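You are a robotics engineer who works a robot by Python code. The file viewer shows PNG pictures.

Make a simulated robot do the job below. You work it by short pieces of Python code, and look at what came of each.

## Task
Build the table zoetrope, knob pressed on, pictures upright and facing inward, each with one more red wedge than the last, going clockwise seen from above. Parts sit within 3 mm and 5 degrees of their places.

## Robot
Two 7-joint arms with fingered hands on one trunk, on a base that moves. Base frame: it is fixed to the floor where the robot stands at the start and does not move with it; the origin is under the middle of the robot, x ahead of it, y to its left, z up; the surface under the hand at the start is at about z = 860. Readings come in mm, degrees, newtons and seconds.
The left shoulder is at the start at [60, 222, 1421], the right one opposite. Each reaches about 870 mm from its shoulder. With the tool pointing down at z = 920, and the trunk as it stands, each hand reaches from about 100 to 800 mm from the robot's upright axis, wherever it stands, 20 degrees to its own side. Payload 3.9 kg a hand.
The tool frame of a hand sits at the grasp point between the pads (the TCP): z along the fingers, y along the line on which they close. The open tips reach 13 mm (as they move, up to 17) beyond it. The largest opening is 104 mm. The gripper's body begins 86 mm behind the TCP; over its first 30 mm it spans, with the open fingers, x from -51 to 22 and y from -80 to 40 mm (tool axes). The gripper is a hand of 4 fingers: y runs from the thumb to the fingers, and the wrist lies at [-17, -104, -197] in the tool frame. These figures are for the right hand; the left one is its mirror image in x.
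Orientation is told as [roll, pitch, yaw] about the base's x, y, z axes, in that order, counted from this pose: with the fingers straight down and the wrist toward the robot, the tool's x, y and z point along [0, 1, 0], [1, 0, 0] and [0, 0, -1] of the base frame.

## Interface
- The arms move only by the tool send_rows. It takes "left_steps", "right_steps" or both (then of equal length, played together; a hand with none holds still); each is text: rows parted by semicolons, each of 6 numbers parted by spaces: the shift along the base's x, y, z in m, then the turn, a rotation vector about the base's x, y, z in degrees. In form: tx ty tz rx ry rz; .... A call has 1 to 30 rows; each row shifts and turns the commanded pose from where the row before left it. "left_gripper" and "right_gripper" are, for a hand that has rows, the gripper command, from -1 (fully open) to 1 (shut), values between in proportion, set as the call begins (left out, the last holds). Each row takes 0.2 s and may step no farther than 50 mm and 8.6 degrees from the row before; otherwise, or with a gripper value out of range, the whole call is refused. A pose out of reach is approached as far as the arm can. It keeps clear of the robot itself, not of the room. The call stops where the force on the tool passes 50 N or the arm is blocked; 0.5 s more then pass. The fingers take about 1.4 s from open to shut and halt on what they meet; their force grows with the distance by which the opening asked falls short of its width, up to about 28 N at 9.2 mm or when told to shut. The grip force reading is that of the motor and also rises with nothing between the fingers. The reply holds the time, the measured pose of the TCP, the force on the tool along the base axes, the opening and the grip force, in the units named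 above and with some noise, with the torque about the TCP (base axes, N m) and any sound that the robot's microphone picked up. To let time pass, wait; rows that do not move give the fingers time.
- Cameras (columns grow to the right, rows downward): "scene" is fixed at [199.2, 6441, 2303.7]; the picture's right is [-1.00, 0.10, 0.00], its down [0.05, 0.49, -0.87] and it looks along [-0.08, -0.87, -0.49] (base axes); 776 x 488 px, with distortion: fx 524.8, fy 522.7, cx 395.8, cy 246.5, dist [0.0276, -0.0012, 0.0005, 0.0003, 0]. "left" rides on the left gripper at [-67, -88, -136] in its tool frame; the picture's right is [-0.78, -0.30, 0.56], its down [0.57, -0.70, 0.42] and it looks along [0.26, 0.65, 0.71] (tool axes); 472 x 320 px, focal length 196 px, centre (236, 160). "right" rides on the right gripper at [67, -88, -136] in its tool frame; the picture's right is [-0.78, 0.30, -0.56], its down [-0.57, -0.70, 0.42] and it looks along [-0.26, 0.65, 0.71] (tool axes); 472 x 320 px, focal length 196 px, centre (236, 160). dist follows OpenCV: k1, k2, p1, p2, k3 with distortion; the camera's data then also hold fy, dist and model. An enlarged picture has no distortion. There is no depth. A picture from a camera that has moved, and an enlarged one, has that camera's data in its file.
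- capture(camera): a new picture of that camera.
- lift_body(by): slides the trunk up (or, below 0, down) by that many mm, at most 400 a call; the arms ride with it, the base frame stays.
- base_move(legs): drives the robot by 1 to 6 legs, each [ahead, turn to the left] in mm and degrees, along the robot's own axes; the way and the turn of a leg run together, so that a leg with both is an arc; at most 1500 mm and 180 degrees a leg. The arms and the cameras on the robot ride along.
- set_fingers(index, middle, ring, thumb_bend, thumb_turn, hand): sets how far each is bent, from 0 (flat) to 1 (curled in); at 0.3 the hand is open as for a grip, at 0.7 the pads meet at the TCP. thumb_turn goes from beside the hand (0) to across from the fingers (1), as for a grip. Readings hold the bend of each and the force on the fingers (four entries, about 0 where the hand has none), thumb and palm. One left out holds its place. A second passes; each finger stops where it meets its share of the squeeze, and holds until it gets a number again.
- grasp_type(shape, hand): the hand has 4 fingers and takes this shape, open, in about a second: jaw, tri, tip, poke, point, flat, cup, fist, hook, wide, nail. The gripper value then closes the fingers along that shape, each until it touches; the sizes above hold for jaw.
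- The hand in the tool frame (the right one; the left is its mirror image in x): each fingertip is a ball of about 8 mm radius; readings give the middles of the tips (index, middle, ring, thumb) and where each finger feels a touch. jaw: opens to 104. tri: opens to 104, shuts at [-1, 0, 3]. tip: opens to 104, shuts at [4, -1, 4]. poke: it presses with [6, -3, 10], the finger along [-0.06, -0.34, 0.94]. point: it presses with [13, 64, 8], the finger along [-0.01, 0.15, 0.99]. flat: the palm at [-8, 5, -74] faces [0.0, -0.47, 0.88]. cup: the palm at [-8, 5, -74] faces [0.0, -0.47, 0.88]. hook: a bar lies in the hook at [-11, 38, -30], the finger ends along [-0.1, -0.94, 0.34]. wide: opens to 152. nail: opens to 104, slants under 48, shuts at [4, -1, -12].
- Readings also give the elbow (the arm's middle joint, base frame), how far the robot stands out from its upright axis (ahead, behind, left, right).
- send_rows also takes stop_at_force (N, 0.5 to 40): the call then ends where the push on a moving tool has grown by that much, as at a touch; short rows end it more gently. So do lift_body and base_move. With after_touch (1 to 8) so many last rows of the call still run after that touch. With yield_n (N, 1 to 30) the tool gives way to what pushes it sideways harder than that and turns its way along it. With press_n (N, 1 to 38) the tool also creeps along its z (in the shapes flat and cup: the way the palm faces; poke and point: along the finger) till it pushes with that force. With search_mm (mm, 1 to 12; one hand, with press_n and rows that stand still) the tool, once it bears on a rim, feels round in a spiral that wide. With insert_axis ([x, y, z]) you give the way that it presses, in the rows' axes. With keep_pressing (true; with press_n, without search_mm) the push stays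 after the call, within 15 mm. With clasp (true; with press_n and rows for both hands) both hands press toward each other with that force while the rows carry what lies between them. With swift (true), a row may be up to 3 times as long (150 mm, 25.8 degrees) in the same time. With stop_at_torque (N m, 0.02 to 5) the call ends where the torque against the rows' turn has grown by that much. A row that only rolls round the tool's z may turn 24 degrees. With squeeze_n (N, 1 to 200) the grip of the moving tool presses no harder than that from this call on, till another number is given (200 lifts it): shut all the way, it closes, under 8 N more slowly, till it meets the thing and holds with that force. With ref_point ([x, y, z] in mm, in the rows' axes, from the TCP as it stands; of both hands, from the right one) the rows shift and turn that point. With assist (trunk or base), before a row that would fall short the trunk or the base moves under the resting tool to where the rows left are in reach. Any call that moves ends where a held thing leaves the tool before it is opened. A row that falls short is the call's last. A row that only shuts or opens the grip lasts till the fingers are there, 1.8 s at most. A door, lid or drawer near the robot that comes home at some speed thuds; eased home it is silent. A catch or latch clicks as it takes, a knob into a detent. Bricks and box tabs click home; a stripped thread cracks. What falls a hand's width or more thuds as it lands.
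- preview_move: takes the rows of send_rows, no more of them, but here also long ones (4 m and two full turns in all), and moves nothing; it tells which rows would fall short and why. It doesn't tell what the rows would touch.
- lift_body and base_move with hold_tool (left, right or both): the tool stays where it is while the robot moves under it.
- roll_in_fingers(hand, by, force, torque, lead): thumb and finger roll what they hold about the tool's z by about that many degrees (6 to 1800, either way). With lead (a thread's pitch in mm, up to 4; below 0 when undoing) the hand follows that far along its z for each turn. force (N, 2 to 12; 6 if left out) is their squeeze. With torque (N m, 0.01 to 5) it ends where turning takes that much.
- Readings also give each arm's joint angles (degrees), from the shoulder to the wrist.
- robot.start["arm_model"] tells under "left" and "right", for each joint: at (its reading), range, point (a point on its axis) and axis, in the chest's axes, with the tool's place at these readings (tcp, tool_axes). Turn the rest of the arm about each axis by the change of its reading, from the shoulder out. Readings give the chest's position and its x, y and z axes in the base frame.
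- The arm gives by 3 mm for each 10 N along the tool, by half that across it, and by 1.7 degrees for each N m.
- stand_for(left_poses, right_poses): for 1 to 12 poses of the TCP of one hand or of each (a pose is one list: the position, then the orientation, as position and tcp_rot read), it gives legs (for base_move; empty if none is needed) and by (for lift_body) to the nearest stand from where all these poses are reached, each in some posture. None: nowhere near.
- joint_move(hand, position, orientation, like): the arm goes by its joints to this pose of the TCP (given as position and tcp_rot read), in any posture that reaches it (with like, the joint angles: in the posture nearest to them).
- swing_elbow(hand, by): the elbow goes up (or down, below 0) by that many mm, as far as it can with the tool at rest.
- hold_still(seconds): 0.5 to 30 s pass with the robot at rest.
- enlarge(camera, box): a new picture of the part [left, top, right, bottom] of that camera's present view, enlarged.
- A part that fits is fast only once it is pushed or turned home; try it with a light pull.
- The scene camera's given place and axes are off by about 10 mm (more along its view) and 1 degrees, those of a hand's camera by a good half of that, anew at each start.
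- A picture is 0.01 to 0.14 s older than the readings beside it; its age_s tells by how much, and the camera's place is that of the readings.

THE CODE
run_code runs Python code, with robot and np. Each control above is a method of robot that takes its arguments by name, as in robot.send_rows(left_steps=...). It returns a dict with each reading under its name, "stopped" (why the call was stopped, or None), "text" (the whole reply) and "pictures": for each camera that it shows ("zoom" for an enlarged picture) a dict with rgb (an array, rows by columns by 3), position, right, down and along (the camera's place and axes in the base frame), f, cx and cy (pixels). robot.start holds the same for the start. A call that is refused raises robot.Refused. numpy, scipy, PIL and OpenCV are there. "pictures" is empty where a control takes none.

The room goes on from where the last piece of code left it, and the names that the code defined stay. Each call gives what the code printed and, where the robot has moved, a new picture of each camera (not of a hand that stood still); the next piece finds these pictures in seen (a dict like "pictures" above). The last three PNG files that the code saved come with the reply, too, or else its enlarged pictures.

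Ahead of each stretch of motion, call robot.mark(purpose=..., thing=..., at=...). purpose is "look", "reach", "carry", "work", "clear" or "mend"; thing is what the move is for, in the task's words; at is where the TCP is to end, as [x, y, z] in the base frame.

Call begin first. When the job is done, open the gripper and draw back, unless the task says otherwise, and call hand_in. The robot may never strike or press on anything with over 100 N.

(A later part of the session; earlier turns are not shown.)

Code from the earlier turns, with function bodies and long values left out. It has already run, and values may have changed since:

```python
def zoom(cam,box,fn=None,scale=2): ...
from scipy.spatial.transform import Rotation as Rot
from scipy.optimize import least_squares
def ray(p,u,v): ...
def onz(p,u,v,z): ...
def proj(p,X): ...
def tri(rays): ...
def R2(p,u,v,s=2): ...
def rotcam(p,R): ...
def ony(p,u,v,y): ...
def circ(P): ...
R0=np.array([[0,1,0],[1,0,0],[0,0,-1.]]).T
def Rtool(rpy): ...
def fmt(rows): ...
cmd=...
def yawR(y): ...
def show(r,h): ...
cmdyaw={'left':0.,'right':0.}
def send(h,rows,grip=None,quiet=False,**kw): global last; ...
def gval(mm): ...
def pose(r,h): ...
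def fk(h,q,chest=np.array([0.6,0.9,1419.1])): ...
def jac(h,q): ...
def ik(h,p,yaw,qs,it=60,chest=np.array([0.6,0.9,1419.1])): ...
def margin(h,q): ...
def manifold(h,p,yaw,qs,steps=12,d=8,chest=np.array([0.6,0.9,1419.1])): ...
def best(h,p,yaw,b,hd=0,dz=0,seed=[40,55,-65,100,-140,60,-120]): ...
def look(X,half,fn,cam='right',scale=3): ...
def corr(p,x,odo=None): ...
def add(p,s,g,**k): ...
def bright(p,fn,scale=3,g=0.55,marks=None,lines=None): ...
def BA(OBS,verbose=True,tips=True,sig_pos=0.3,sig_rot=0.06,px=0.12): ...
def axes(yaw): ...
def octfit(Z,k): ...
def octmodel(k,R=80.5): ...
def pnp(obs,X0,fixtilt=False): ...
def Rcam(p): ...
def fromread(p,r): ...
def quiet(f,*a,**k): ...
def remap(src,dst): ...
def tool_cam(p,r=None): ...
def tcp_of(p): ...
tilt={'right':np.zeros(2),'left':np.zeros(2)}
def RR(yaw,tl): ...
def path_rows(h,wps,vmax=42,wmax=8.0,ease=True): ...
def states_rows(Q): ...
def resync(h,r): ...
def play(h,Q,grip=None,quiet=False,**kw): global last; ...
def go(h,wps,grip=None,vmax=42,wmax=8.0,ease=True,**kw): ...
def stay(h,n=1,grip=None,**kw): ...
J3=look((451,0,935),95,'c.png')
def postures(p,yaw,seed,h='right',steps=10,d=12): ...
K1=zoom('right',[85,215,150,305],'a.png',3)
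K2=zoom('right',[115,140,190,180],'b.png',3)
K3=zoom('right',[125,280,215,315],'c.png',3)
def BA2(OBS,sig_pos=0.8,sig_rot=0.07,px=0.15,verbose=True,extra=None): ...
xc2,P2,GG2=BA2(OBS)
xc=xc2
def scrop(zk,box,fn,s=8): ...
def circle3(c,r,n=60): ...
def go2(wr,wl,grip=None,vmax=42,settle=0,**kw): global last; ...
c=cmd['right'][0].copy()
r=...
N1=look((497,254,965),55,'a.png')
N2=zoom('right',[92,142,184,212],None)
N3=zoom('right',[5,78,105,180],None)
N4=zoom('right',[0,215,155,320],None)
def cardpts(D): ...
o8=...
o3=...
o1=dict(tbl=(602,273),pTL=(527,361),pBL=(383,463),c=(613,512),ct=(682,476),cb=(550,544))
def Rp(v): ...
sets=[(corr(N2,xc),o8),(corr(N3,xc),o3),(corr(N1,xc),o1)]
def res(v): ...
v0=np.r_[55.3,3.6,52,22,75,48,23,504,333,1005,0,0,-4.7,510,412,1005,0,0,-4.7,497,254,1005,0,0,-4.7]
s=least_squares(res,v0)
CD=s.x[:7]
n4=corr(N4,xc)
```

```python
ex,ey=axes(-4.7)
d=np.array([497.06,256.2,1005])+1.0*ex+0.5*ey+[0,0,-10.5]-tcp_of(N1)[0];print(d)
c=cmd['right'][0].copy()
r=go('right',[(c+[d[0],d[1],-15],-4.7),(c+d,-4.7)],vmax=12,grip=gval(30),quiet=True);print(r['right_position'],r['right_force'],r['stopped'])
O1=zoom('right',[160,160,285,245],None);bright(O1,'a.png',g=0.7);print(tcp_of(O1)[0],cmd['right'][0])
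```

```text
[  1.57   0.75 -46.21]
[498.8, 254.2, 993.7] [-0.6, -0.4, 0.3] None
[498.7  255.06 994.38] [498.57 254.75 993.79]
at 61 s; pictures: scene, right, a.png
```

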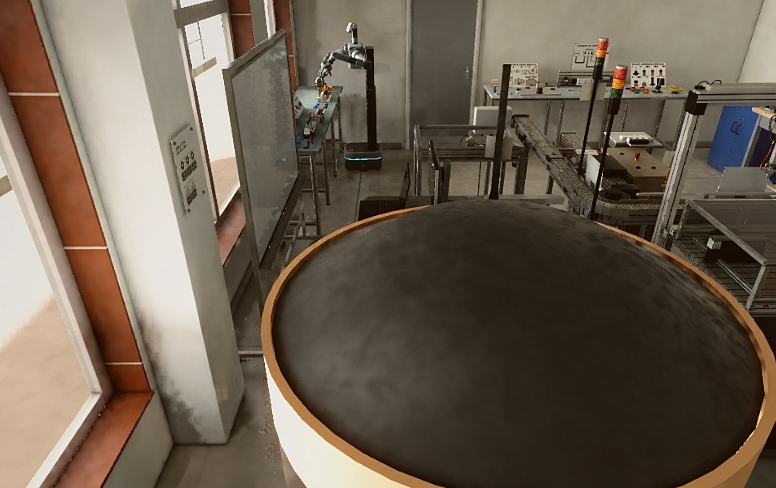

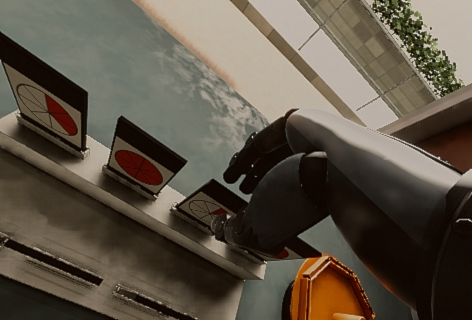

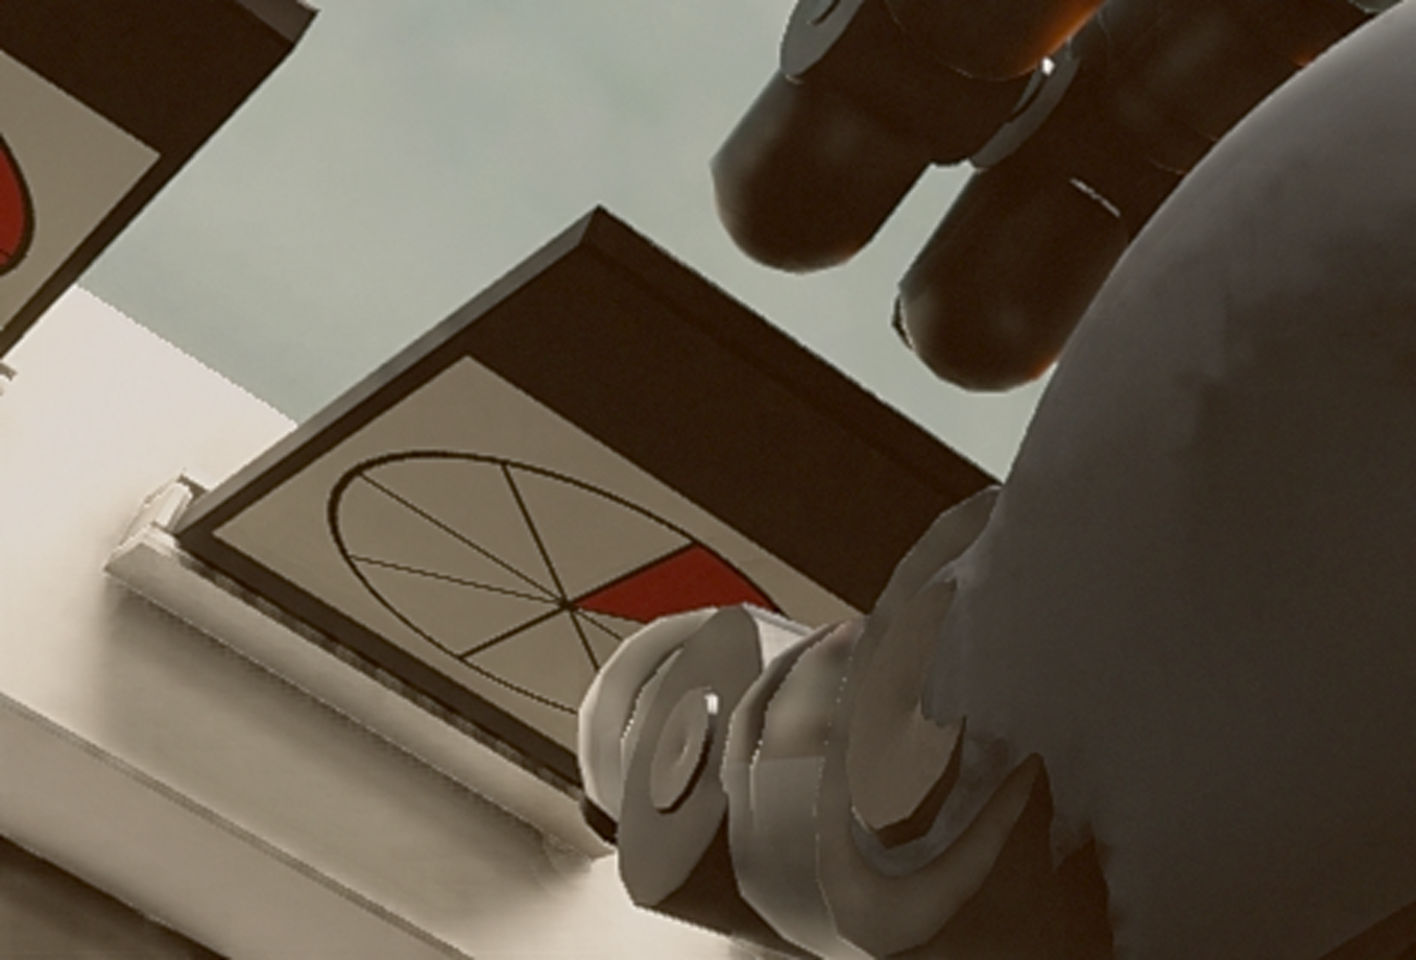

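```python
CP=cardpts(CD)
def cardfit(p,o,v0,s=3,prior=None):
    def res(w):
        out=[(proj(p,Rp(w)@CP[k]+w[:3])[0]-np.array(uv)/s)*196/p['f']/0.1 for k,uv in o.items()]
        out=np.ravel(out)
        return np.r_[out,prior(w)] if prior else out
    r=least_squares(res,v0);return r.x,r.fun,np.sqrt(np.diag(np.linalg.pinv(r.jac.T@r.jac)))
def handcam(p):
    """camera in a level hand frame: origin TCP, X=tool y, Y=tool x, Z=-tool z"""
    q=corr(tool_cam(p),xc);q['position']=R0@q['position']
    for k in('right','down','along'): q[k]=R0@q[k]
    return q
o=dict(tbl=(600,205),pTL=(468,355),pBL=(213,534),c=(567,604),ct=(696,542),cb=(460,658),cl=(360,471))
print(cardfit(handcam(O1),o,[0,0,10,0,0,0]))
r=stay('right',1,grip=1,squeeze_n=12);V21=r;print(r.get('right_touch'))
O2=zoom('right',[160,160,285,245],None);bright(O2,'a.png',g=0.7)
```

```text
(array([-1.49,  0.35, 10.63, -0.1 , -0.3 , -0.41]), array([ 0.61,  0.14, -0.37, -0.9 ,  1.29, -0.27,  0.81,  0.25, -0.14, -0.15, -0.73, -0.57, -1.47,  1.51]), array([0.34, 0.17, 0.53, 0.08, 0.13, 0.19]))
t 63.0 stopped None
  position [499.0, 254.2, 994.0]
  tcp_rot [0.0, 0.4, -4.6]
  force [0.6, -0.6, 0.9]
  ft_torque [0.01, 0.01, -0.01]
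  opening 0.1
  grip_force 12.1
  finger forces [5.4, 2.6, 0.1, 0.0, 7.8, 0.0]
  fingertips [[6.3, 6.0, 5.0], [-10.6, 7.0, 3.0], [-29.9, -7.0, -56.7], [-0.7, -10.1, 3.6]]
  joint angles [60.6, 31.1, -73.3, 105.5, -150.8, 86.7, -90.9]
  elbow [372.4, -91.3, 1254.5]
  ["right joints allow a turn about the tool's z of: [310.0, -60.0]", 'stops so far: 1']
[[7.2, -0.2, 5.0], [-11.3, -0.1, 3.4], None, [-0.8, -4.0, 2.6]]
at 63 s; pictures: scene, right, a.png
```

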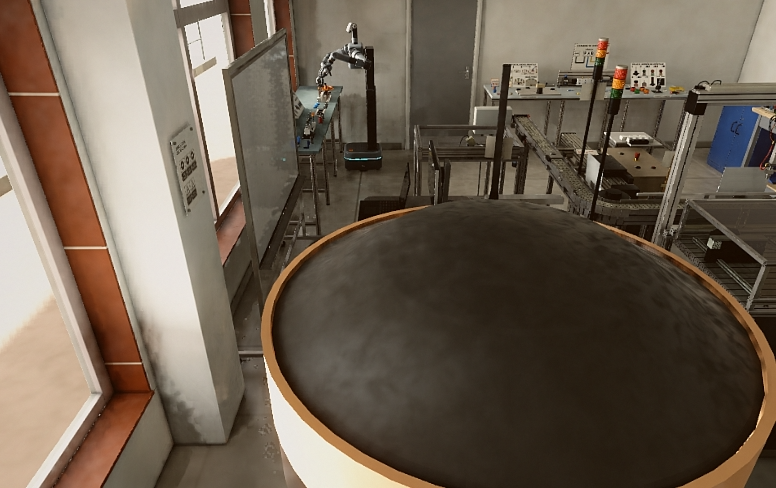

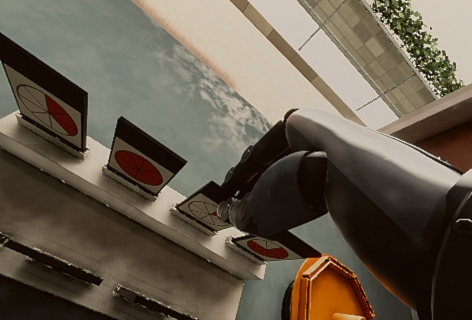

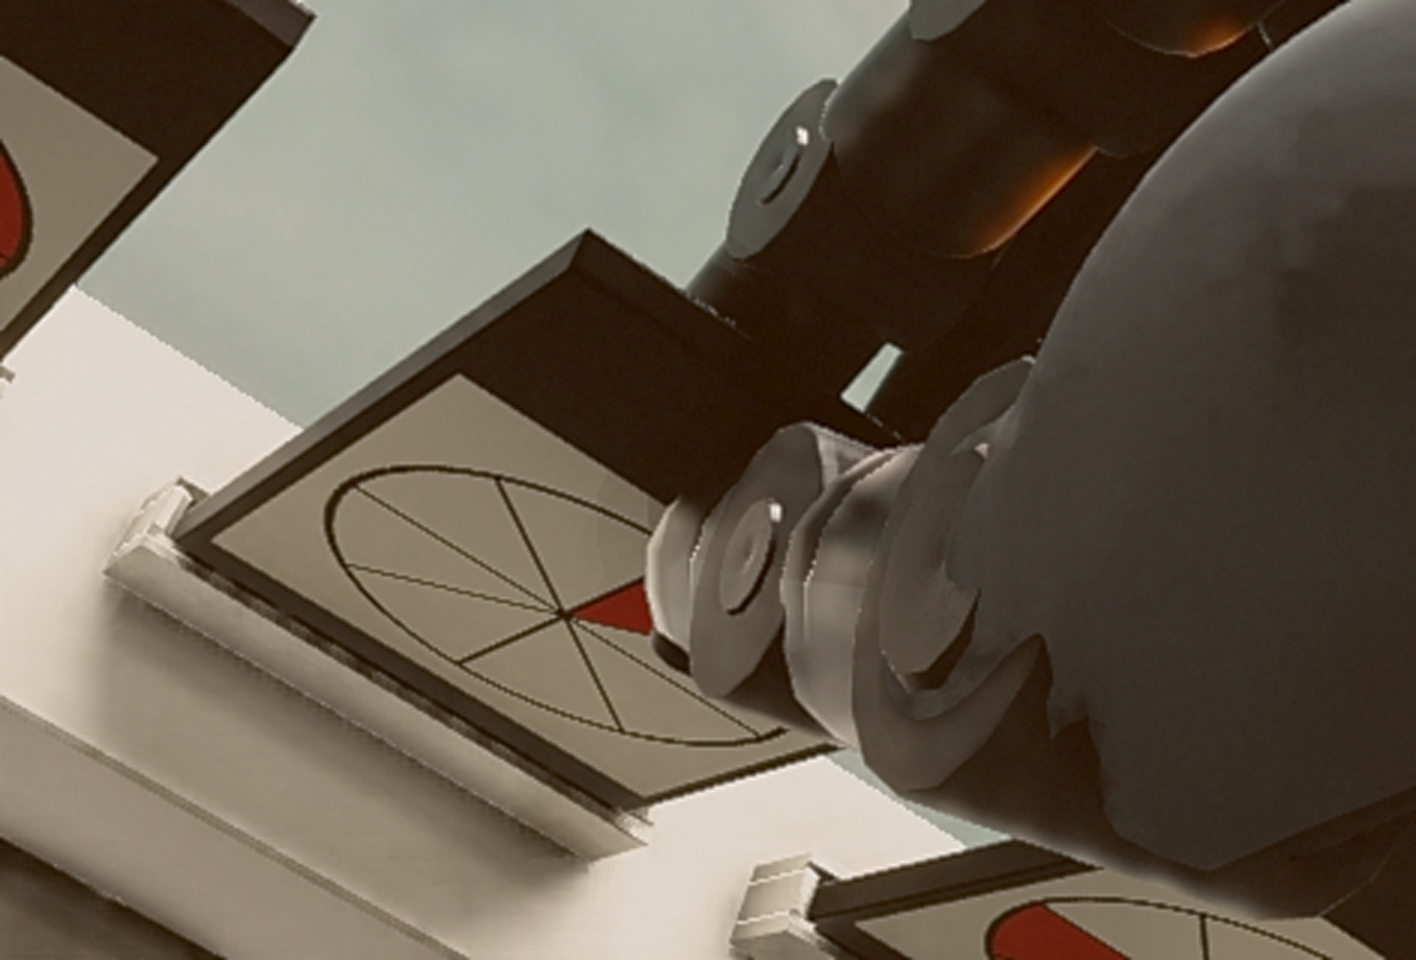

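```python
j3=corr(J3,xc+GG2[5]);k1=corr(K1,xc+GG2[5]);k2=corr(K2,xc+GG2[5]);k3=corr(K3,xc+GG2[5])
ob=[(j3,u/3,v/3,m) for (u,v),m in zip([(620,175),(375,271),(250,580),(432,895),(767,905),(957,445),(838,253)],octmodel([0,1,2,3,4,6,7]))]
v,e=pnp(ob,[450,0,931,0,0,16],True);print(v,e.round(1))
def todrum(X,v): return yawR(-v[5]-22.5).apply(X-v[:3])
for nm,p,k,pts in[('K3',k3,3,[(190,720),(1237,726),(243,505),(1253,549),(265,567),(243,655),(1135,592),(1130,668),(200,680),(1237,690),(237,540),(1250,580)]),
   ('K1',k1,2,[(445,235),(845,915),(568,166),(950,815),(470,222),(863,893)]),('K2',k2,0,[(178,536),(1108,203),(258,668),(1165,305)])]:
    print(nm,[yawR(-45*k).apply(todrum(onz(p,a/3,b/3,v[2]),v))[:2].round(1).tolist() for a,b in pts])
print('floor',[yawR(-45*2).apply(todrum(onz(k1,a/3,b/3,v[2]-13),v))[:2].round(1).tolist() for a,b in [(543,228),(885,812),(645,172)]])
```

```text
[451.48  -2.68 928.52  -0.     0.    18.01] [ 0.5 -0.1 -0.2 -0.2 -0.2  0.1  0.6  0.  -0.6  0.1  0.3 -0.4 -0.4  0.3 -0.   0. ]
K3 [[82.3, -30.7], [82.3, 30.5], [72.9, -30.8], [73.3, 30.2], [75.6, -28.9], [79.5, -28.9], [75.7, 22.5], [79.5, 22.8], [80.6, -30.7], [80.5, 30.2], [74.5, -30.7], [74.9, 30.2]]
K1 [[82.4, -30.5], [82.3, 30.4], [73.5, -30.6], [73.6, 29.8], [80.7, -30.5], [80.7, 30.0]]
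K2 [[82.3, 30.4], [82.3, -30.6], [73.6, 30.4], [74.3, -30.1]]
floor [[75.5, -28.4], [75.6, 28.4], [67.4, -28.2]]
at 63 s; pictures: none, as the robot has not moved
```

```python
def smooth_path(h,wps,wmax=7.5,settle=0,acc=11):
    """wps: (xyz,yaw,tilt or None,speed mm/row). speed-limited, eased at both ends."""
    W=[np.r_[cmd[h][0],cmdyaw[h],tilt[h]]];V=[]
    for w in wps:
        W.append(np.r_[np.array(w[0],float),w[1],(w[2] if w[2] is not None else W[-1][4:6])]);V.append(w[3])
    W=np.array(W);L=np.array([max(np.linalg.norm(W[i+1,:3]-W[i,:3]),np.linalg.norm(W[i+1,3:]-W[i,3:])*V[i]/wmax,1e-3) for i in range(len(V))])
    s=np.r_[0,np.cumsum(L)];g=np.linspace(0,s[-1],600);ds=g[1]
    v=np.array(V,float)[np.clip(np.searchsorted(s,g,side='right')-1,0,len(V)-1)];v[0]=v[-1]=0.8
    for i in range(1,len(v)): v[i]=min(v[i],np.sqrt(v[i-1]**2+2*acc*ds))
    for i in range(len(v)-2,-1,-1): v[i]=min(v[i],np.sqrt(v[i+1]**2+2*acc*ds))
    t=np.r_[0,np.cumsum(ds/((v[1:]+v[:-1])/2))];n=max(1,int(np.ceil(t[-1])))
    u=np.interp(np.linspace(0,t[-1],n+1),t,g)
    Q=np.stack([np.interp(u,s,W[:,k]) for k in range(6)],1)
    return np.vstack([Q]+[Q[-1:]]*settle)
def flow(wps,h='right',grip=None,settle=0,preview=False,**kw):
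    Q=smooth_path(h,wps,settle=settle)
    if preview: print(len(Q)-1,'rows',robot.preview_move(**{h+'_steps':fmt(states_rows(Q))})['text'].split('\n')[0]);return
    return play(h,Q,grip,**kw)
robot.mark(purpose='carry',thing='card with 1 wedge',at=[529,-7,1000])
c=cmd['right'][0].copy()
wps=[(c+[0,0,24],-4.7,None,8),(c+[18,-3,38],-4.7,None,20),((527,215,1036),-4.7,None,25),((530,-6,1030),-4.7,None,40)]
flow(wps,preview=True)
r=flow(wps,settle=1);V22=r;print(r.get('right_touch'))
Q1=zoom('right',[150,165,268,245],None);bright(Q1,'a.png',g=0.7)
Q2=zoom('right',[60,160,296,320],None);bright(Q2,'b.png',g=0.7)
print(tcp_of(Q1)[0],cmd['right'][0])
```

```text
14 rows every row is in reach
t 66.3 stopped None
  position [530.1, -6.6, 1031.6]
  tcp_rot [0.0, 0.4, -4.6]
  force [0.1, 0.2, -0.4]
  ft_torque [0.0, 0.0, -0.01]
  opening 0.1
  grip_force 11.8
  finger forces [6.7, 4.1, 0.2, 0.0, 10.8, 0.0]
  fingertips [[6.8, 5.8, 4.3], [-11.6, 6.6, 3.4], [-30.4, -4.7, -64.2], [-0.4, -9.3, 3.2]]
  joint angles [52.4, 81.4, -66.9, 120.6, -134.2, 57.0, -109.6]
  elbow [237.1, -272.5, 1359.8]
  ["right joints allow a turn about the tool's z of: [320.0, -30.0]", 'stops so far: 1']
[[7.7, 0.6, 4.1], [-11.2, 1.1, 3.2], None, [0.1, -3.0, 2.1]]
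[ 530.61   -3.59 1030.85] [ 530.   -6. 1030.]
at 66 s; pictures: scene, right, a.png, b.png
```

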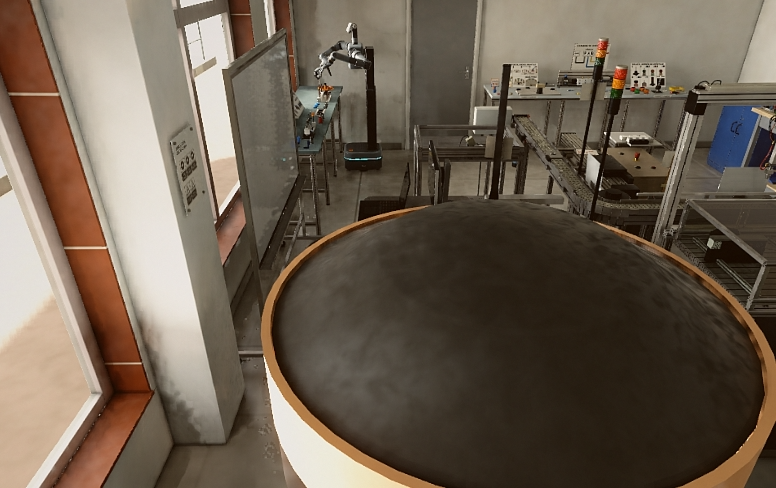

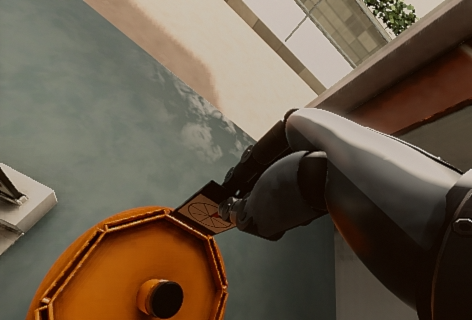

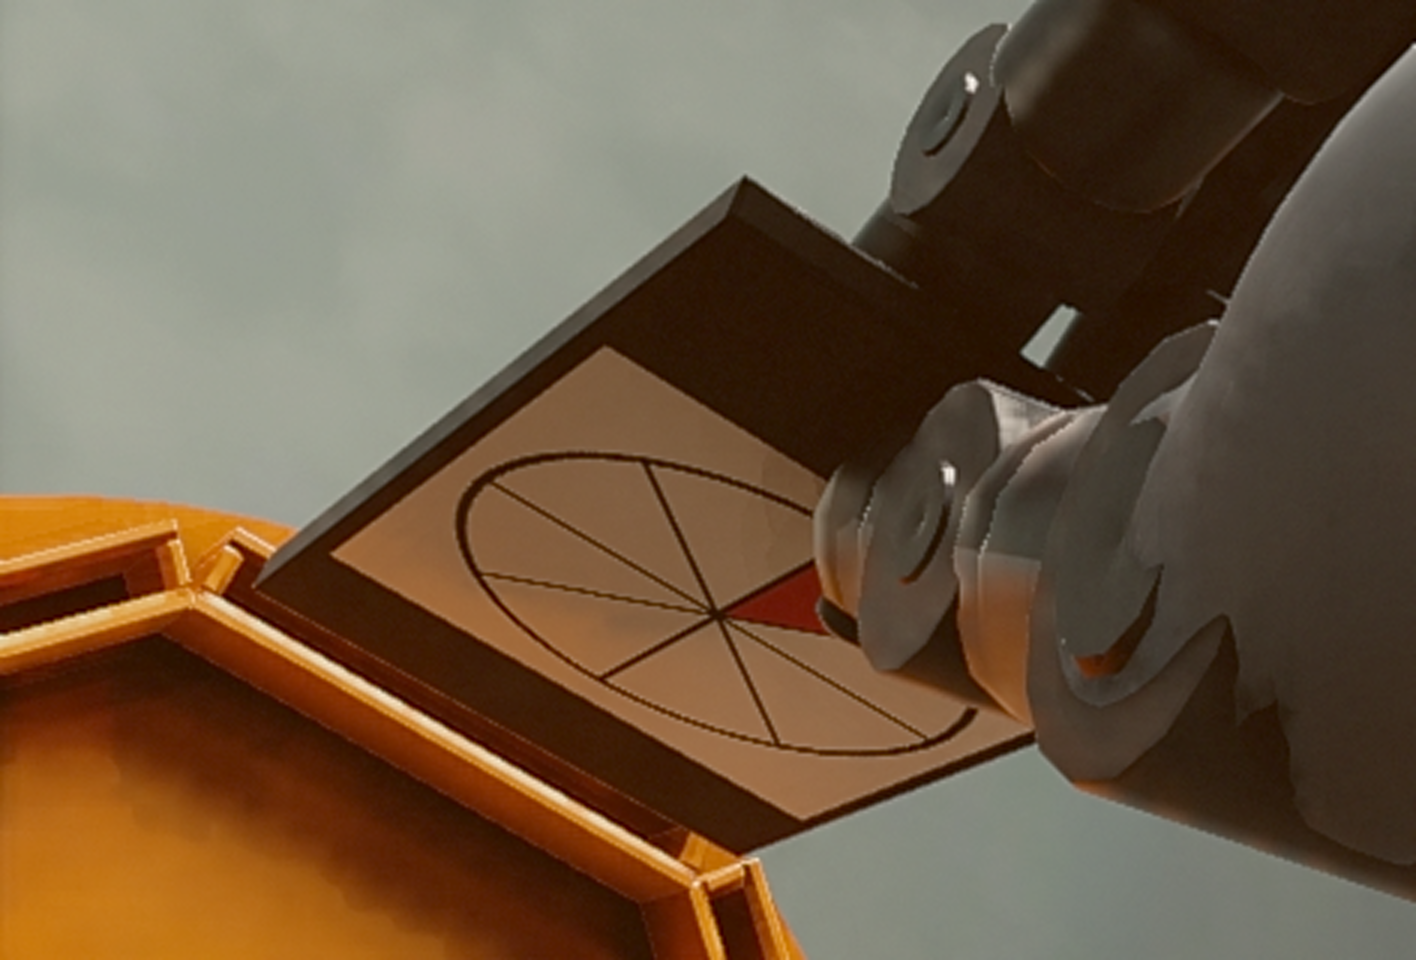

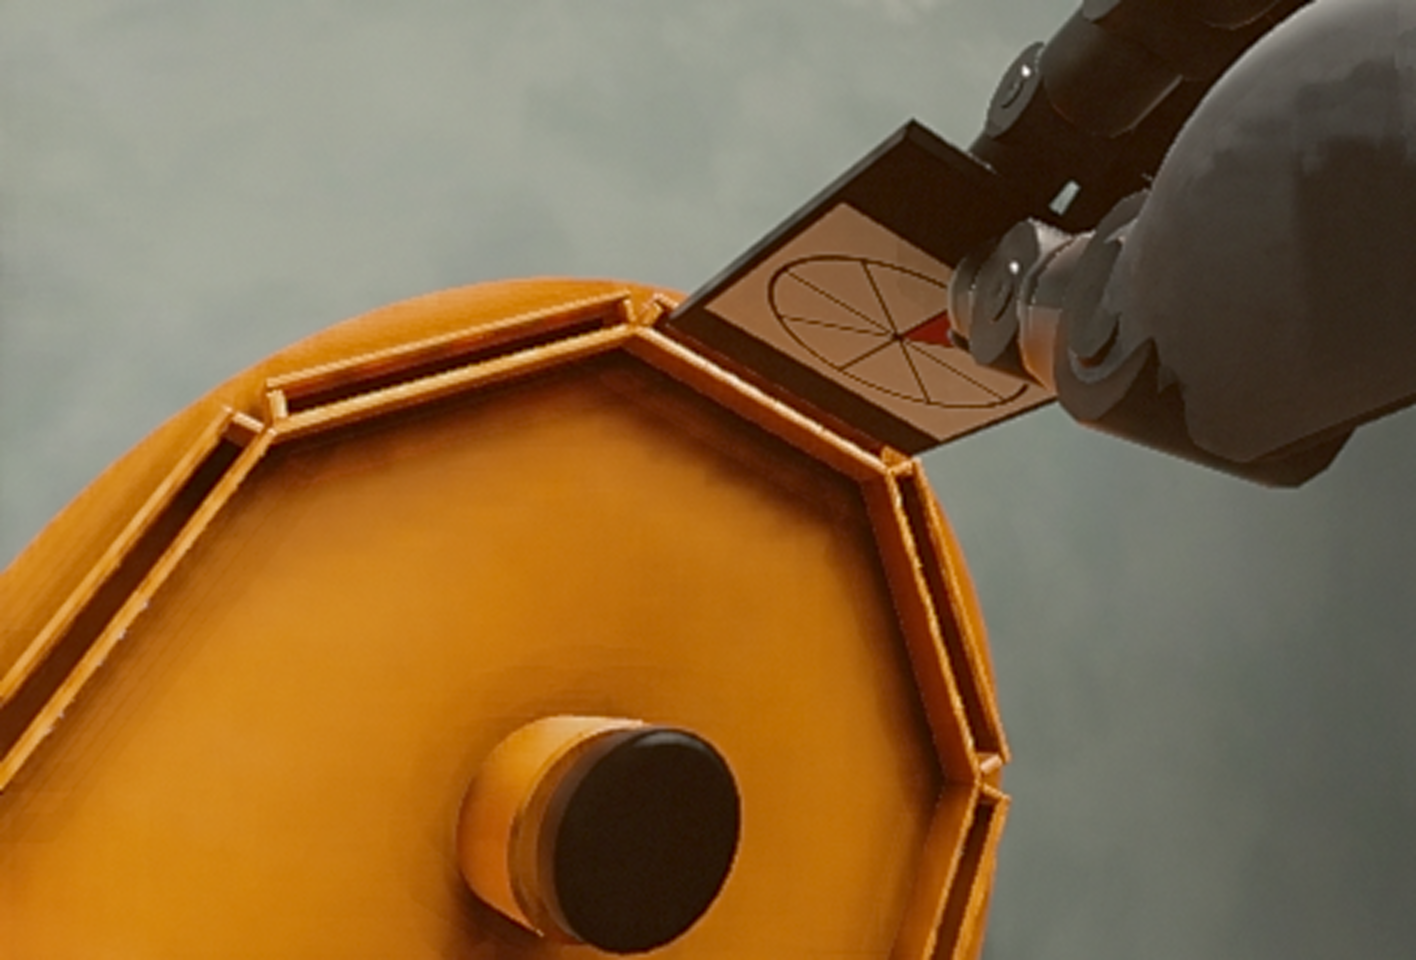

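```python
q1=corr(Q1,xc);q2=corr(Q2,xc)
o=dict(tbl=(746,175),pTL=(607,345),pBL=(330,554),pBR=(804,820),c=(716,614),cb=(603,679),cl=(491,483),cr=(926,740))
wh,e,sd=cardfit(handcam(Q1),o,[0,0,10,0,0,0]);print('in hand',wh,e.round(1),sd)
w,e,sd=cardfit(q1,o,[530,-5,1040,0,0,-5]);print('world',w)
# card height from bottom corner
oo,dd=ray(q1,253/3,587/3);Rw=Rp(w);ol=Rw.T@(oo-w[:3]);dl=Rw.T@dd;print('bottom corner',ol+dl*(-CD[1]/2-ol[0])/dl[0],ol+dl*(27.5-ol[1])/dl[1])
def dm(k,r,s,z=0): return yawR(45*k).apply([r,s,z])
ob=[(q1,238/3,528/3,dm(0,82.3,30.5)),(q1,175/3,520/3,dm(1,82.3,-30.5)),(q1,755/3,858/3,dm(-1,82.3,30.5)),(q2,267/3,380/3,dm(1,82.3,30.5)),(q2,223/3,406/3,dm(2,82.3,-30.5)),(q2,1011/3,761/3,dm(-1,82.3,-30.5)),(q2,1010/3,797/3,dm(-2,82.3,30.5)),
 (q1,192/3,595/3,dm(0,74,30.6)),(q1,697/3,884/3,dm(0,74,-30.6)),(q2,273/3,428/3,dm(1,74,30.6)),(q2,978/3,780/3,dm(-1,74,-30.6))]
for ft in(True,False):
    v,e=pnp(ob,[451,-1,929,0,0,-4.5],ft);print(v,e.round(1),'slot',Rp(v)@[77.9,0,0]+v[:3])
for H in(90,93): print('card bottom',Rw@[0,0,-H]+w[:3])
```

```text
in hand [-1.67 -0.04  9.63 -0.84  2.07  0.74] [ 0.1  1.4 -0.6 -0.8  2.9  1.6 -1.9  0.5  0.4 -0.  -2.9 -0.1 -1.5 -2.1  3.5 -0.4] [0.28 0.13 0.43 0.07 0.13 0.13]
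world [ 529.01   -3.5  1040.49   -0.62    2.55   -3.89]
bottom corner [ -1.89  28.26 -92.  ] [ -0.04  27.5  -96.65]
[451.93   0.19 928.62  -0.     0.    -4.63] [ 0.1 -0.1 -0.2 -0.2  0.2 -0.  -0.2 -0.1  0.2  0.  -0.1 -0.3  0.1  0.2  0.3  0.2 -0.4 -0.1  0.   0.2 -0.   0.2 -0.   0. ] slot [529.58  -6.1  928.61]
[451.99   0.23 928.41  -0.23   0.02  -4.68] [ 0.  -0.1 -0.2 -0.2  0.2 -0.  -0.1 -0.1  0.2 -0.  -0.1 -0.3  0.1  0.2  0.2  0.2 -0.4 -0.1  0.   0.2  0.   0.2 -0.   0. ] slot [529.63  -6.12 928.41]
card bottom [525.01  -4.48 950.59]
card bottom [524.87  -4.51 947.59]
at 66 s; pictures: none, as the robot has not moved
```

```python
CH=92.0;RS=77.9
def plan(p,w,v,gap,k=0):
    """command state that puts the card (world pose w) upright over slot k of drum pose v"""
    tcp,_=tcp_of(p);Rw=Rp(w);B=Rw@[0,0,-CH]+w[:3]
    Rg=yawR(v[5]+45*k).as_matrix();S=Rg@[RS,0,0]+v[:3]
    dR=Rg@Rw.T;new=S+[0,0,gap]+dR@(tcp-B)
    Rn=Rot.from_matrix(dR)*RR(cmdyaw['right'],tilt['right'])
    y=Rn.as_euler('xyz',degrees=True)[2];tl=(Rn*yawR(y).inv()).as_rotvec(degrees=True)[:2]
    print('bottom-slot (radial,tang,z)',Rg.T@(B-S),'lean',Rot.from_matrix(Rg.T@Rw).as_rotvec(degrees=True),'move',new-tcp)
    return cmd['right'][0]+new-tcp,y,tl
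v,e=pnp(ob,[451,-1,929,0,0,-4.5],True)
pos,y,tl=plan(Q1,w,v,4)
r=flow([(pos,y,tl,6)],settle=1);V23=r
Q3=zoom('right',[150,165,268,245],None)
Q4=zoom('right',[60,160,296,320],None)
def slotlines(p,v,ks=(-2,-1,0,1,2)):
    L=[]
    for k in ks:
        L.append(proj(p,np.array([Rp(v)@dm(k,r_,s_)+v[:3] for r_,s_ in[(73.4,30.5),(82.3,30.5),(82.3,-30.5),(73.4,-30.5),(73.4,30.5)]])))
    return L
def cardlines(p,w):
    W,T=CD[:2];f=lambda pts: proj(p,np.array(pts)@Rp(w).T+w[:3])
    return [f([CP[k] for k in('pTL','pTR','pBR','pBL','pTL')]),f([CP['tbr'],CP['tbl'],[T/2,W/2,-CH],[-T/2,W/2,-CH],[-T/2,-W/2,-CH],CP['tfr']])]
bright(Q3,'a.png',g=0.7);bright(Q4,'b.png',g=0.7,lines=slotlines(corr(Q4,xc),v))
print(tcp_of(Q3)[0],cmd['right'][0])
```

```text
bottom-slot (radial,tang,z) [-4.77  1.22 19.97] lean [-0.81  2.5   0.74] move [  1.    -2.52 -15.8 ]
t 67.5 stopped None
  position [530.5, -8.8, 1014.5]
  tcp_rot [0.9, -2.1, -5.6]
  force [0.0, -0.2, -0.8]
  ft_torque [0.0, -0.01, 0.02]
  opening 0.1
  grip_force 12.4
  finger forces [6.7, 4.0, 0.0, 0.1, 10.9, 0.0]
  fingertips [[6.8, 5.8, 4.3], [-11.6, 6.6, 3.4], [-30.4, -4.7, -64.2], [-0.4, -9.3, 3.2]]
  joint angles [49.7, 81.1, -67.3, 121.4, -140.7, 55.4, -104.6]
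  elbow [238.4, -274.2, 1351.2]
  ["right joints allow a turn about the tool's z of: [320.0, -30.0]", 'stops so far: 1']
[ 529.9    -8.96 1015.11] [ 531.     -8.52 1014.2 ]
at 67 s; pictures: scene, right, a.png, b.png
```

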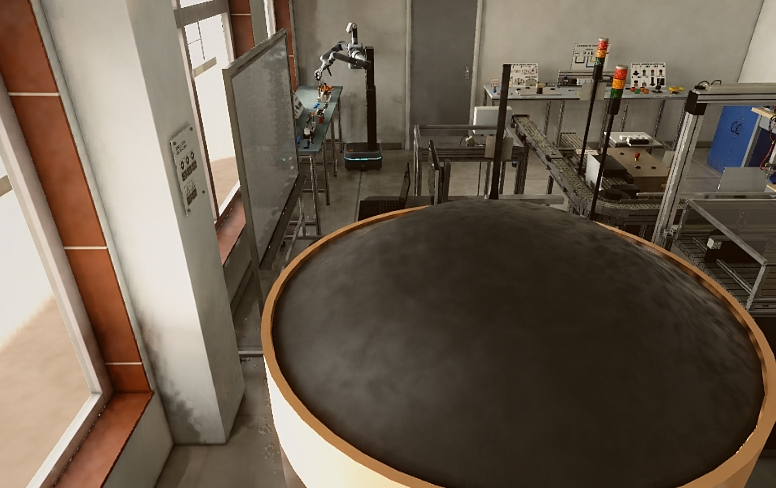

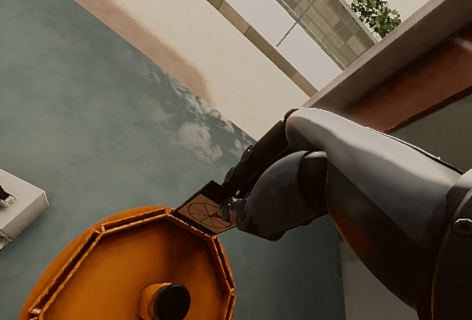

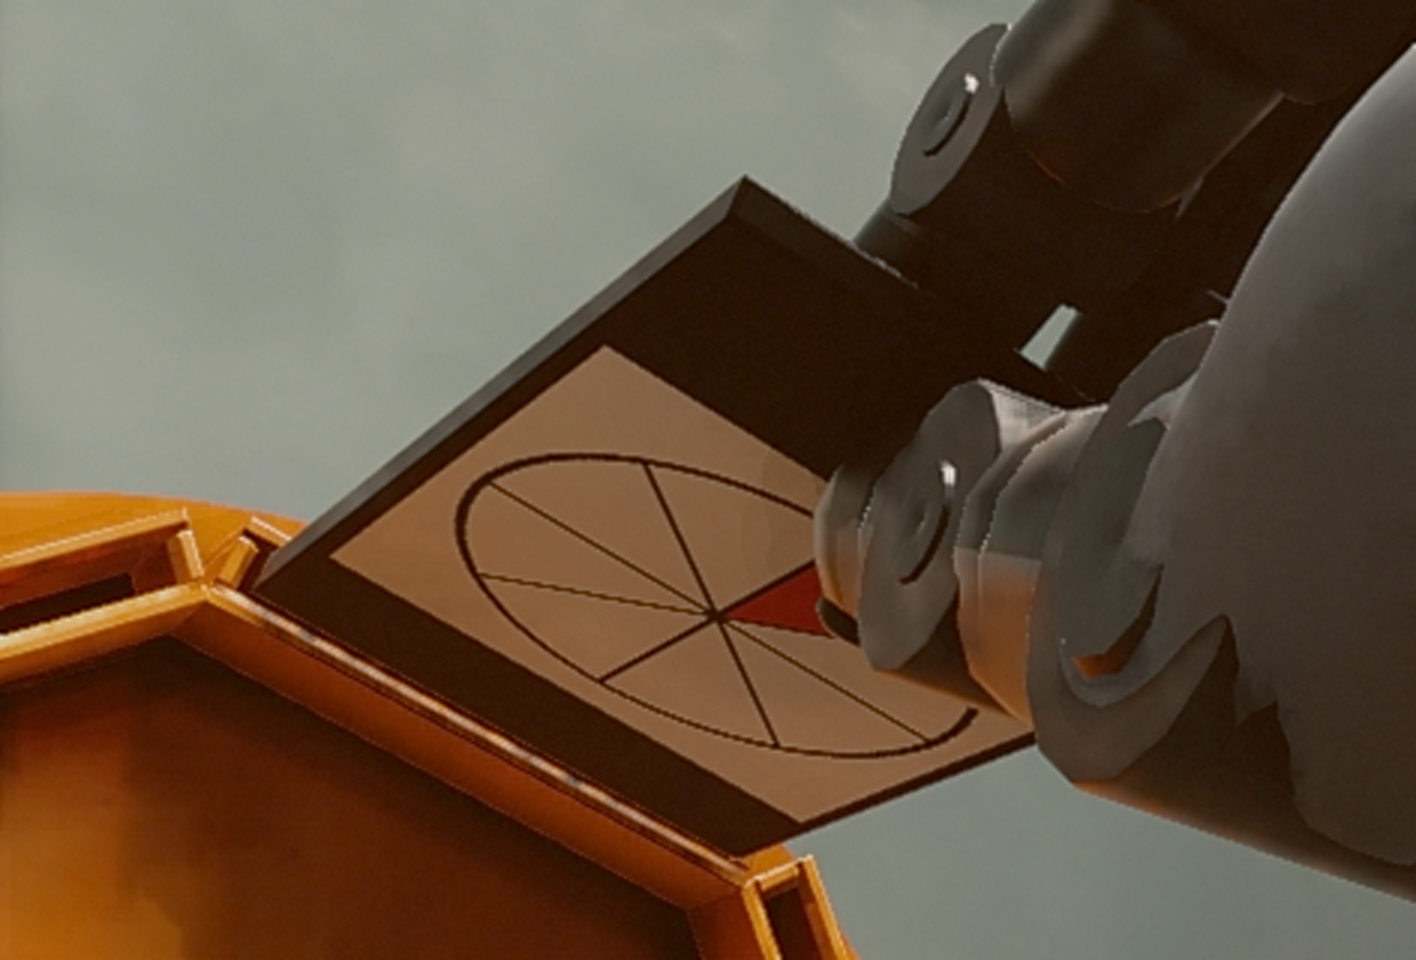

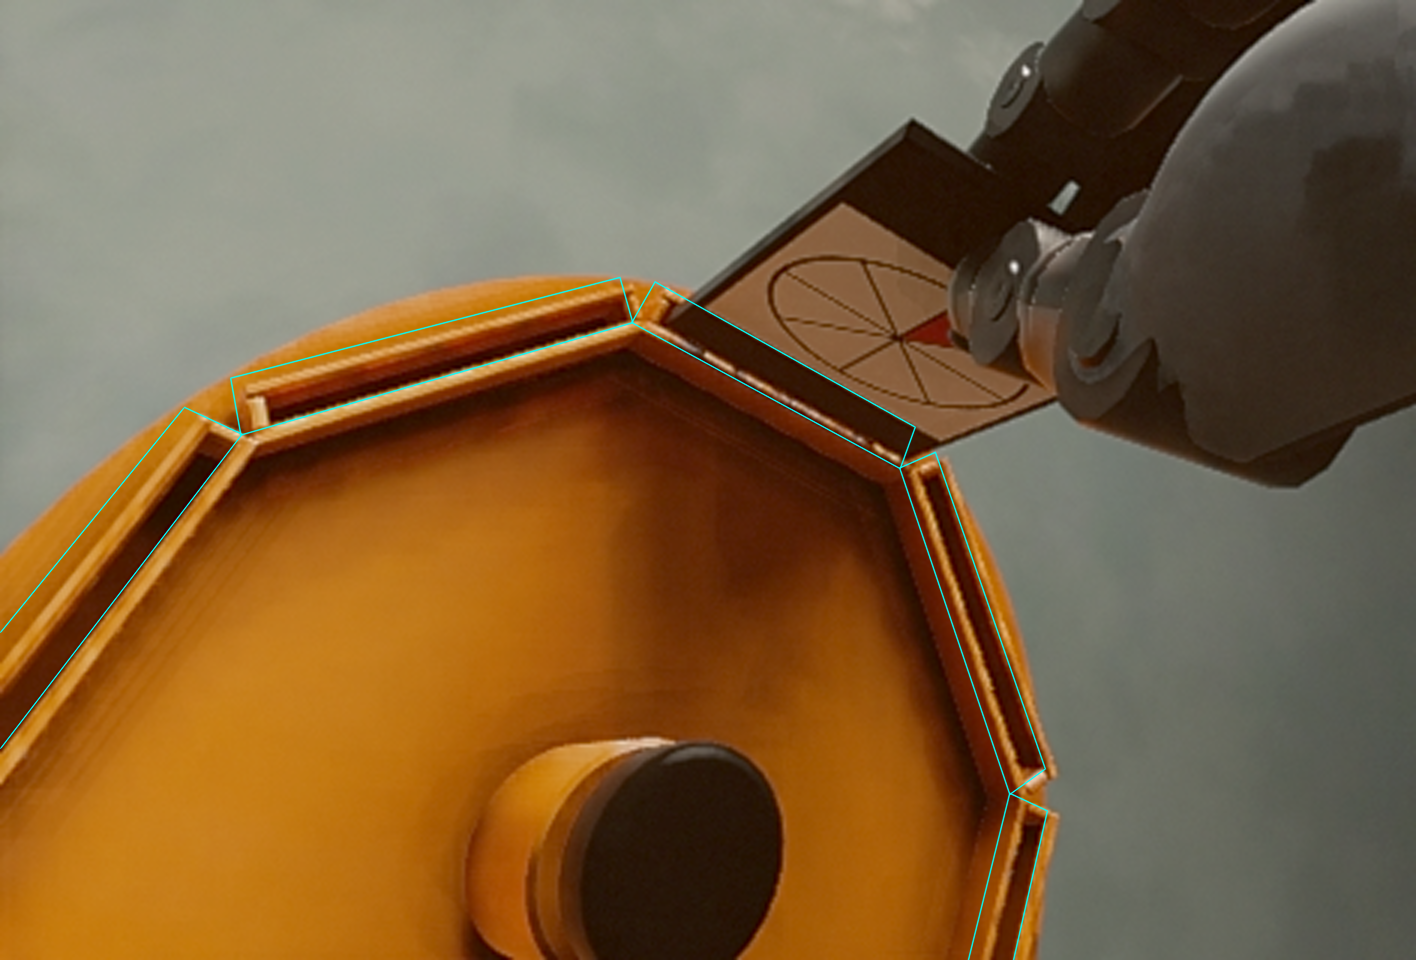

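```python
q3=corr(Q3,xc);q4=corr(Q4,xc)
o=dict(tbl=(746,175),pTL=(606,346),pBL=(329,556),pBR=(803,822),c=(715,616),cb=(602,681),cl=(490,484),cr=(925,741))
w,e,sd=cardfit(q3,o,[530,-5,1025,0,0,-5]);print('world',w)
ob=[(q3,253/3,515/3,dm(0,82.3,30.5)),(q3,186/3,508/3,dm(1,82.3,-30.5)),(q3,810/3,857/3,dm(-1,82.3,30.5)),(q4,245/3,387/3,dm(1,82.3,30.5)),(q4,199/3,417/3,dm(2,82.3,-30.5)),(q4,1056/3,776/3,dm(-1,82.3,-30.5)),(q4,1058/3,816/3,dm(-2,82.3,30.5)),
 (q3,205/3,587/3,dm(0,74,30.6)),(q3,750/3,886/3,dm(0,74,-30.6)),(q4,253/3,440/3,dm(1,74,30.6)),(q4,1022/3,797/3,dm(-1,74,-30.6))]
v,e=pnp(ob,[451,-1,929,0,0,-4.5],True);print(v,np.abs(e).max())
pos,y,tl=plan(Q3,w,v,1)
bright(Q3,'a.png',g=0.7,lines=slotlines(q3,v)+cardlines(q3,w))
zk=zoom('scene',[305,76,327,90],None);scrop(zk,(330,180,490,400),'b.png',5)
```

```text
world [ 527.9    -8.96 1024.58    0.08    0.1    -4.89]
[451.54  -2.23 929.01   0.    -0.    -4.58] 0.49925835793403195
bottom-slot (radial,tang,z) [-1.41 -0.5   3.57] lean [ 0.07  0.11 -0.3 ] move [ 1.31  0.51 -2.56]
at 67 s; pictures: a.png, b.png
```

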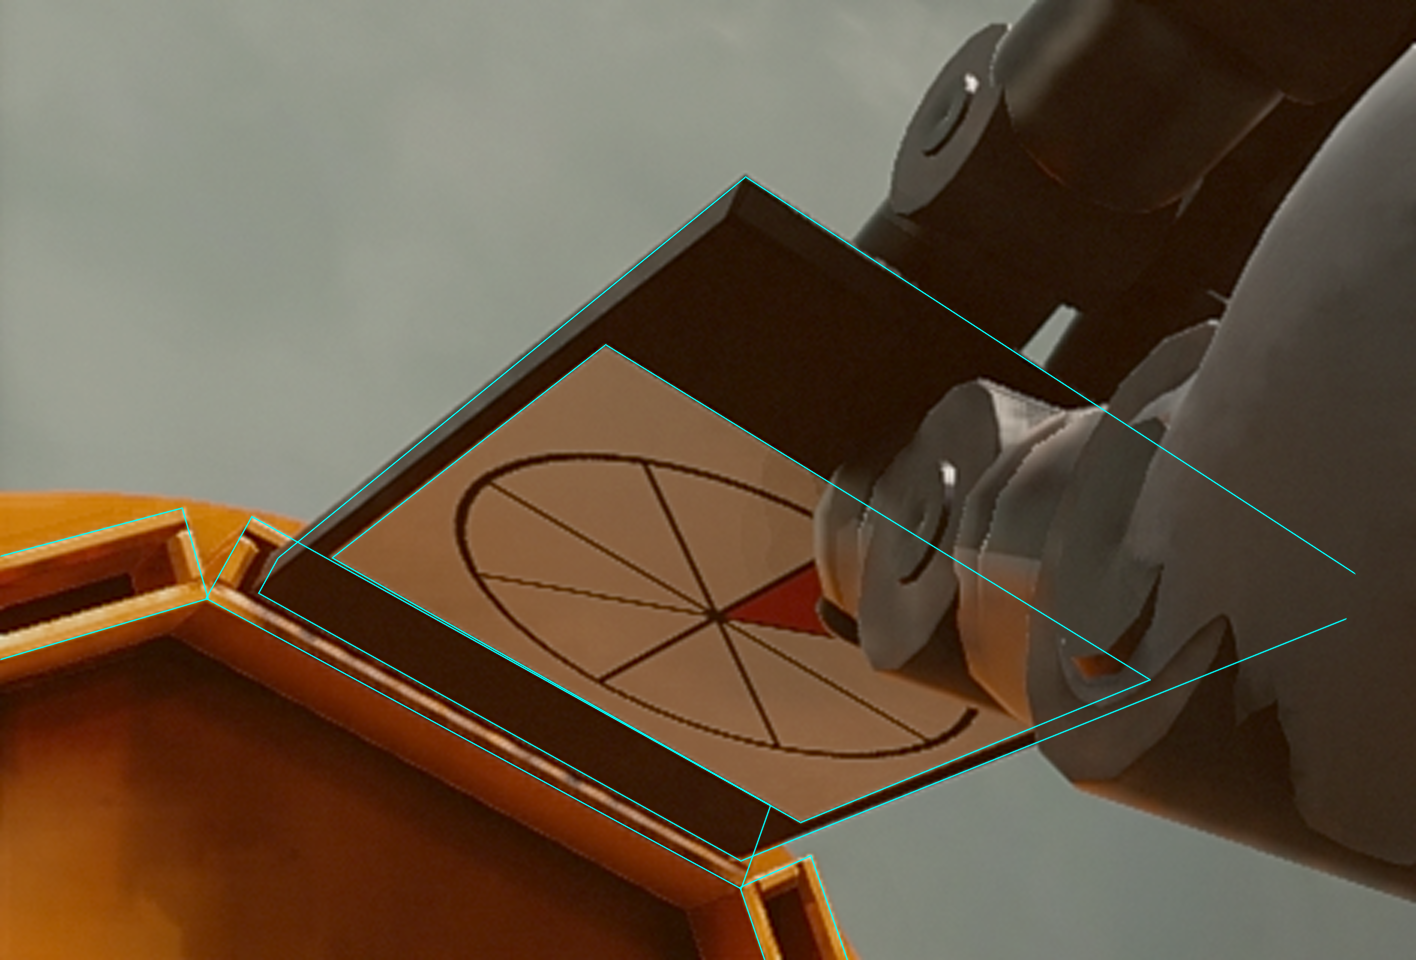

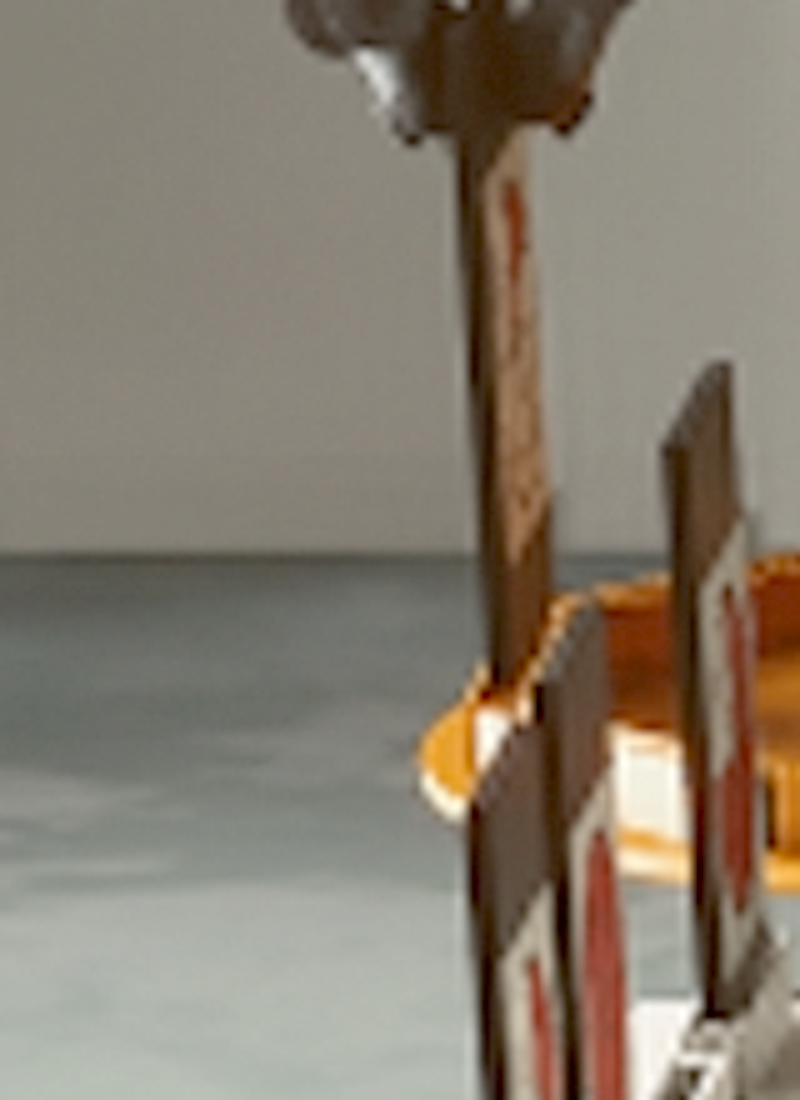

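```python
def insert(pos,y,tl,depth=17.5,f=3):
    S0=np.r_[cmd['right'][0],cmdyaw['right'],tilt['right']];S1=np.r_[pos,y,tl]
    n=int(np.ceil(depth/3.0))
    Q=[S0,S1+[0,0,1,0,0,0]]+[S1-[0,0,depth*i/n,0,0,0] for i in range(1,n+1)]
    return play('right',np.array(Q),stop_at_force=f)
z0=cmd['right'][0][2]
r=insert(pos,y,tl);V24=r
Q5=zoom('right',[150,165,268,245],None);bright(Q5,'a.png',g=0.7)
Q6=zoom('right',[60,160,296,320],None);bright(Q6,'b.png',g=0.7)
print(tcp_of(Q5)[0],cmd['right'][0],z0)
```

```text
t 69.5 stopped stopped in row 7 (right hand): the force on the tool changed by as much as was asked; the commanded pose now lies on the row's line, as far along as the tool got
  position [532.5, -7.9, 1000.2]
  tcp_rot [1.0, -2.6, -5.0]
  force [-0.5, 0.3, 1.5]
  ft_torque [0.0, -0.04, 0.01]
  opening 0.1
  grip_force 12.2
  finger forces [7.6, 3.8, 0.0, 0.0, 11.3, 0.1]
  fingertips [[6.8, 5.0, 4.7], [-11.8, 6.2, 4.6], [-30.2, -4.1, -65.2], [-0.4, -9.3, 3.2]]
  joint angles [48.5, 79.3, -67.9, 119.9, -143.6, 54.4, -103.9]
  elbow [238.9, -271.6, 1340.7]
  ["right joints allow a turn about the tool's z of: [320.0, -30.0]", 'stops so far: 1', "stopped in row 7 (right hand): the force on the tool changed by as much as was asked; the commanded pose now lies on the row's line, as far along as the tool got"]
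[ 532.04   -7.66 1000.8 ] [ 532.5   -7.9 1000.2] 1014.2037771069613
at 70 s; pictures: scene, right, a.png, b.png
```

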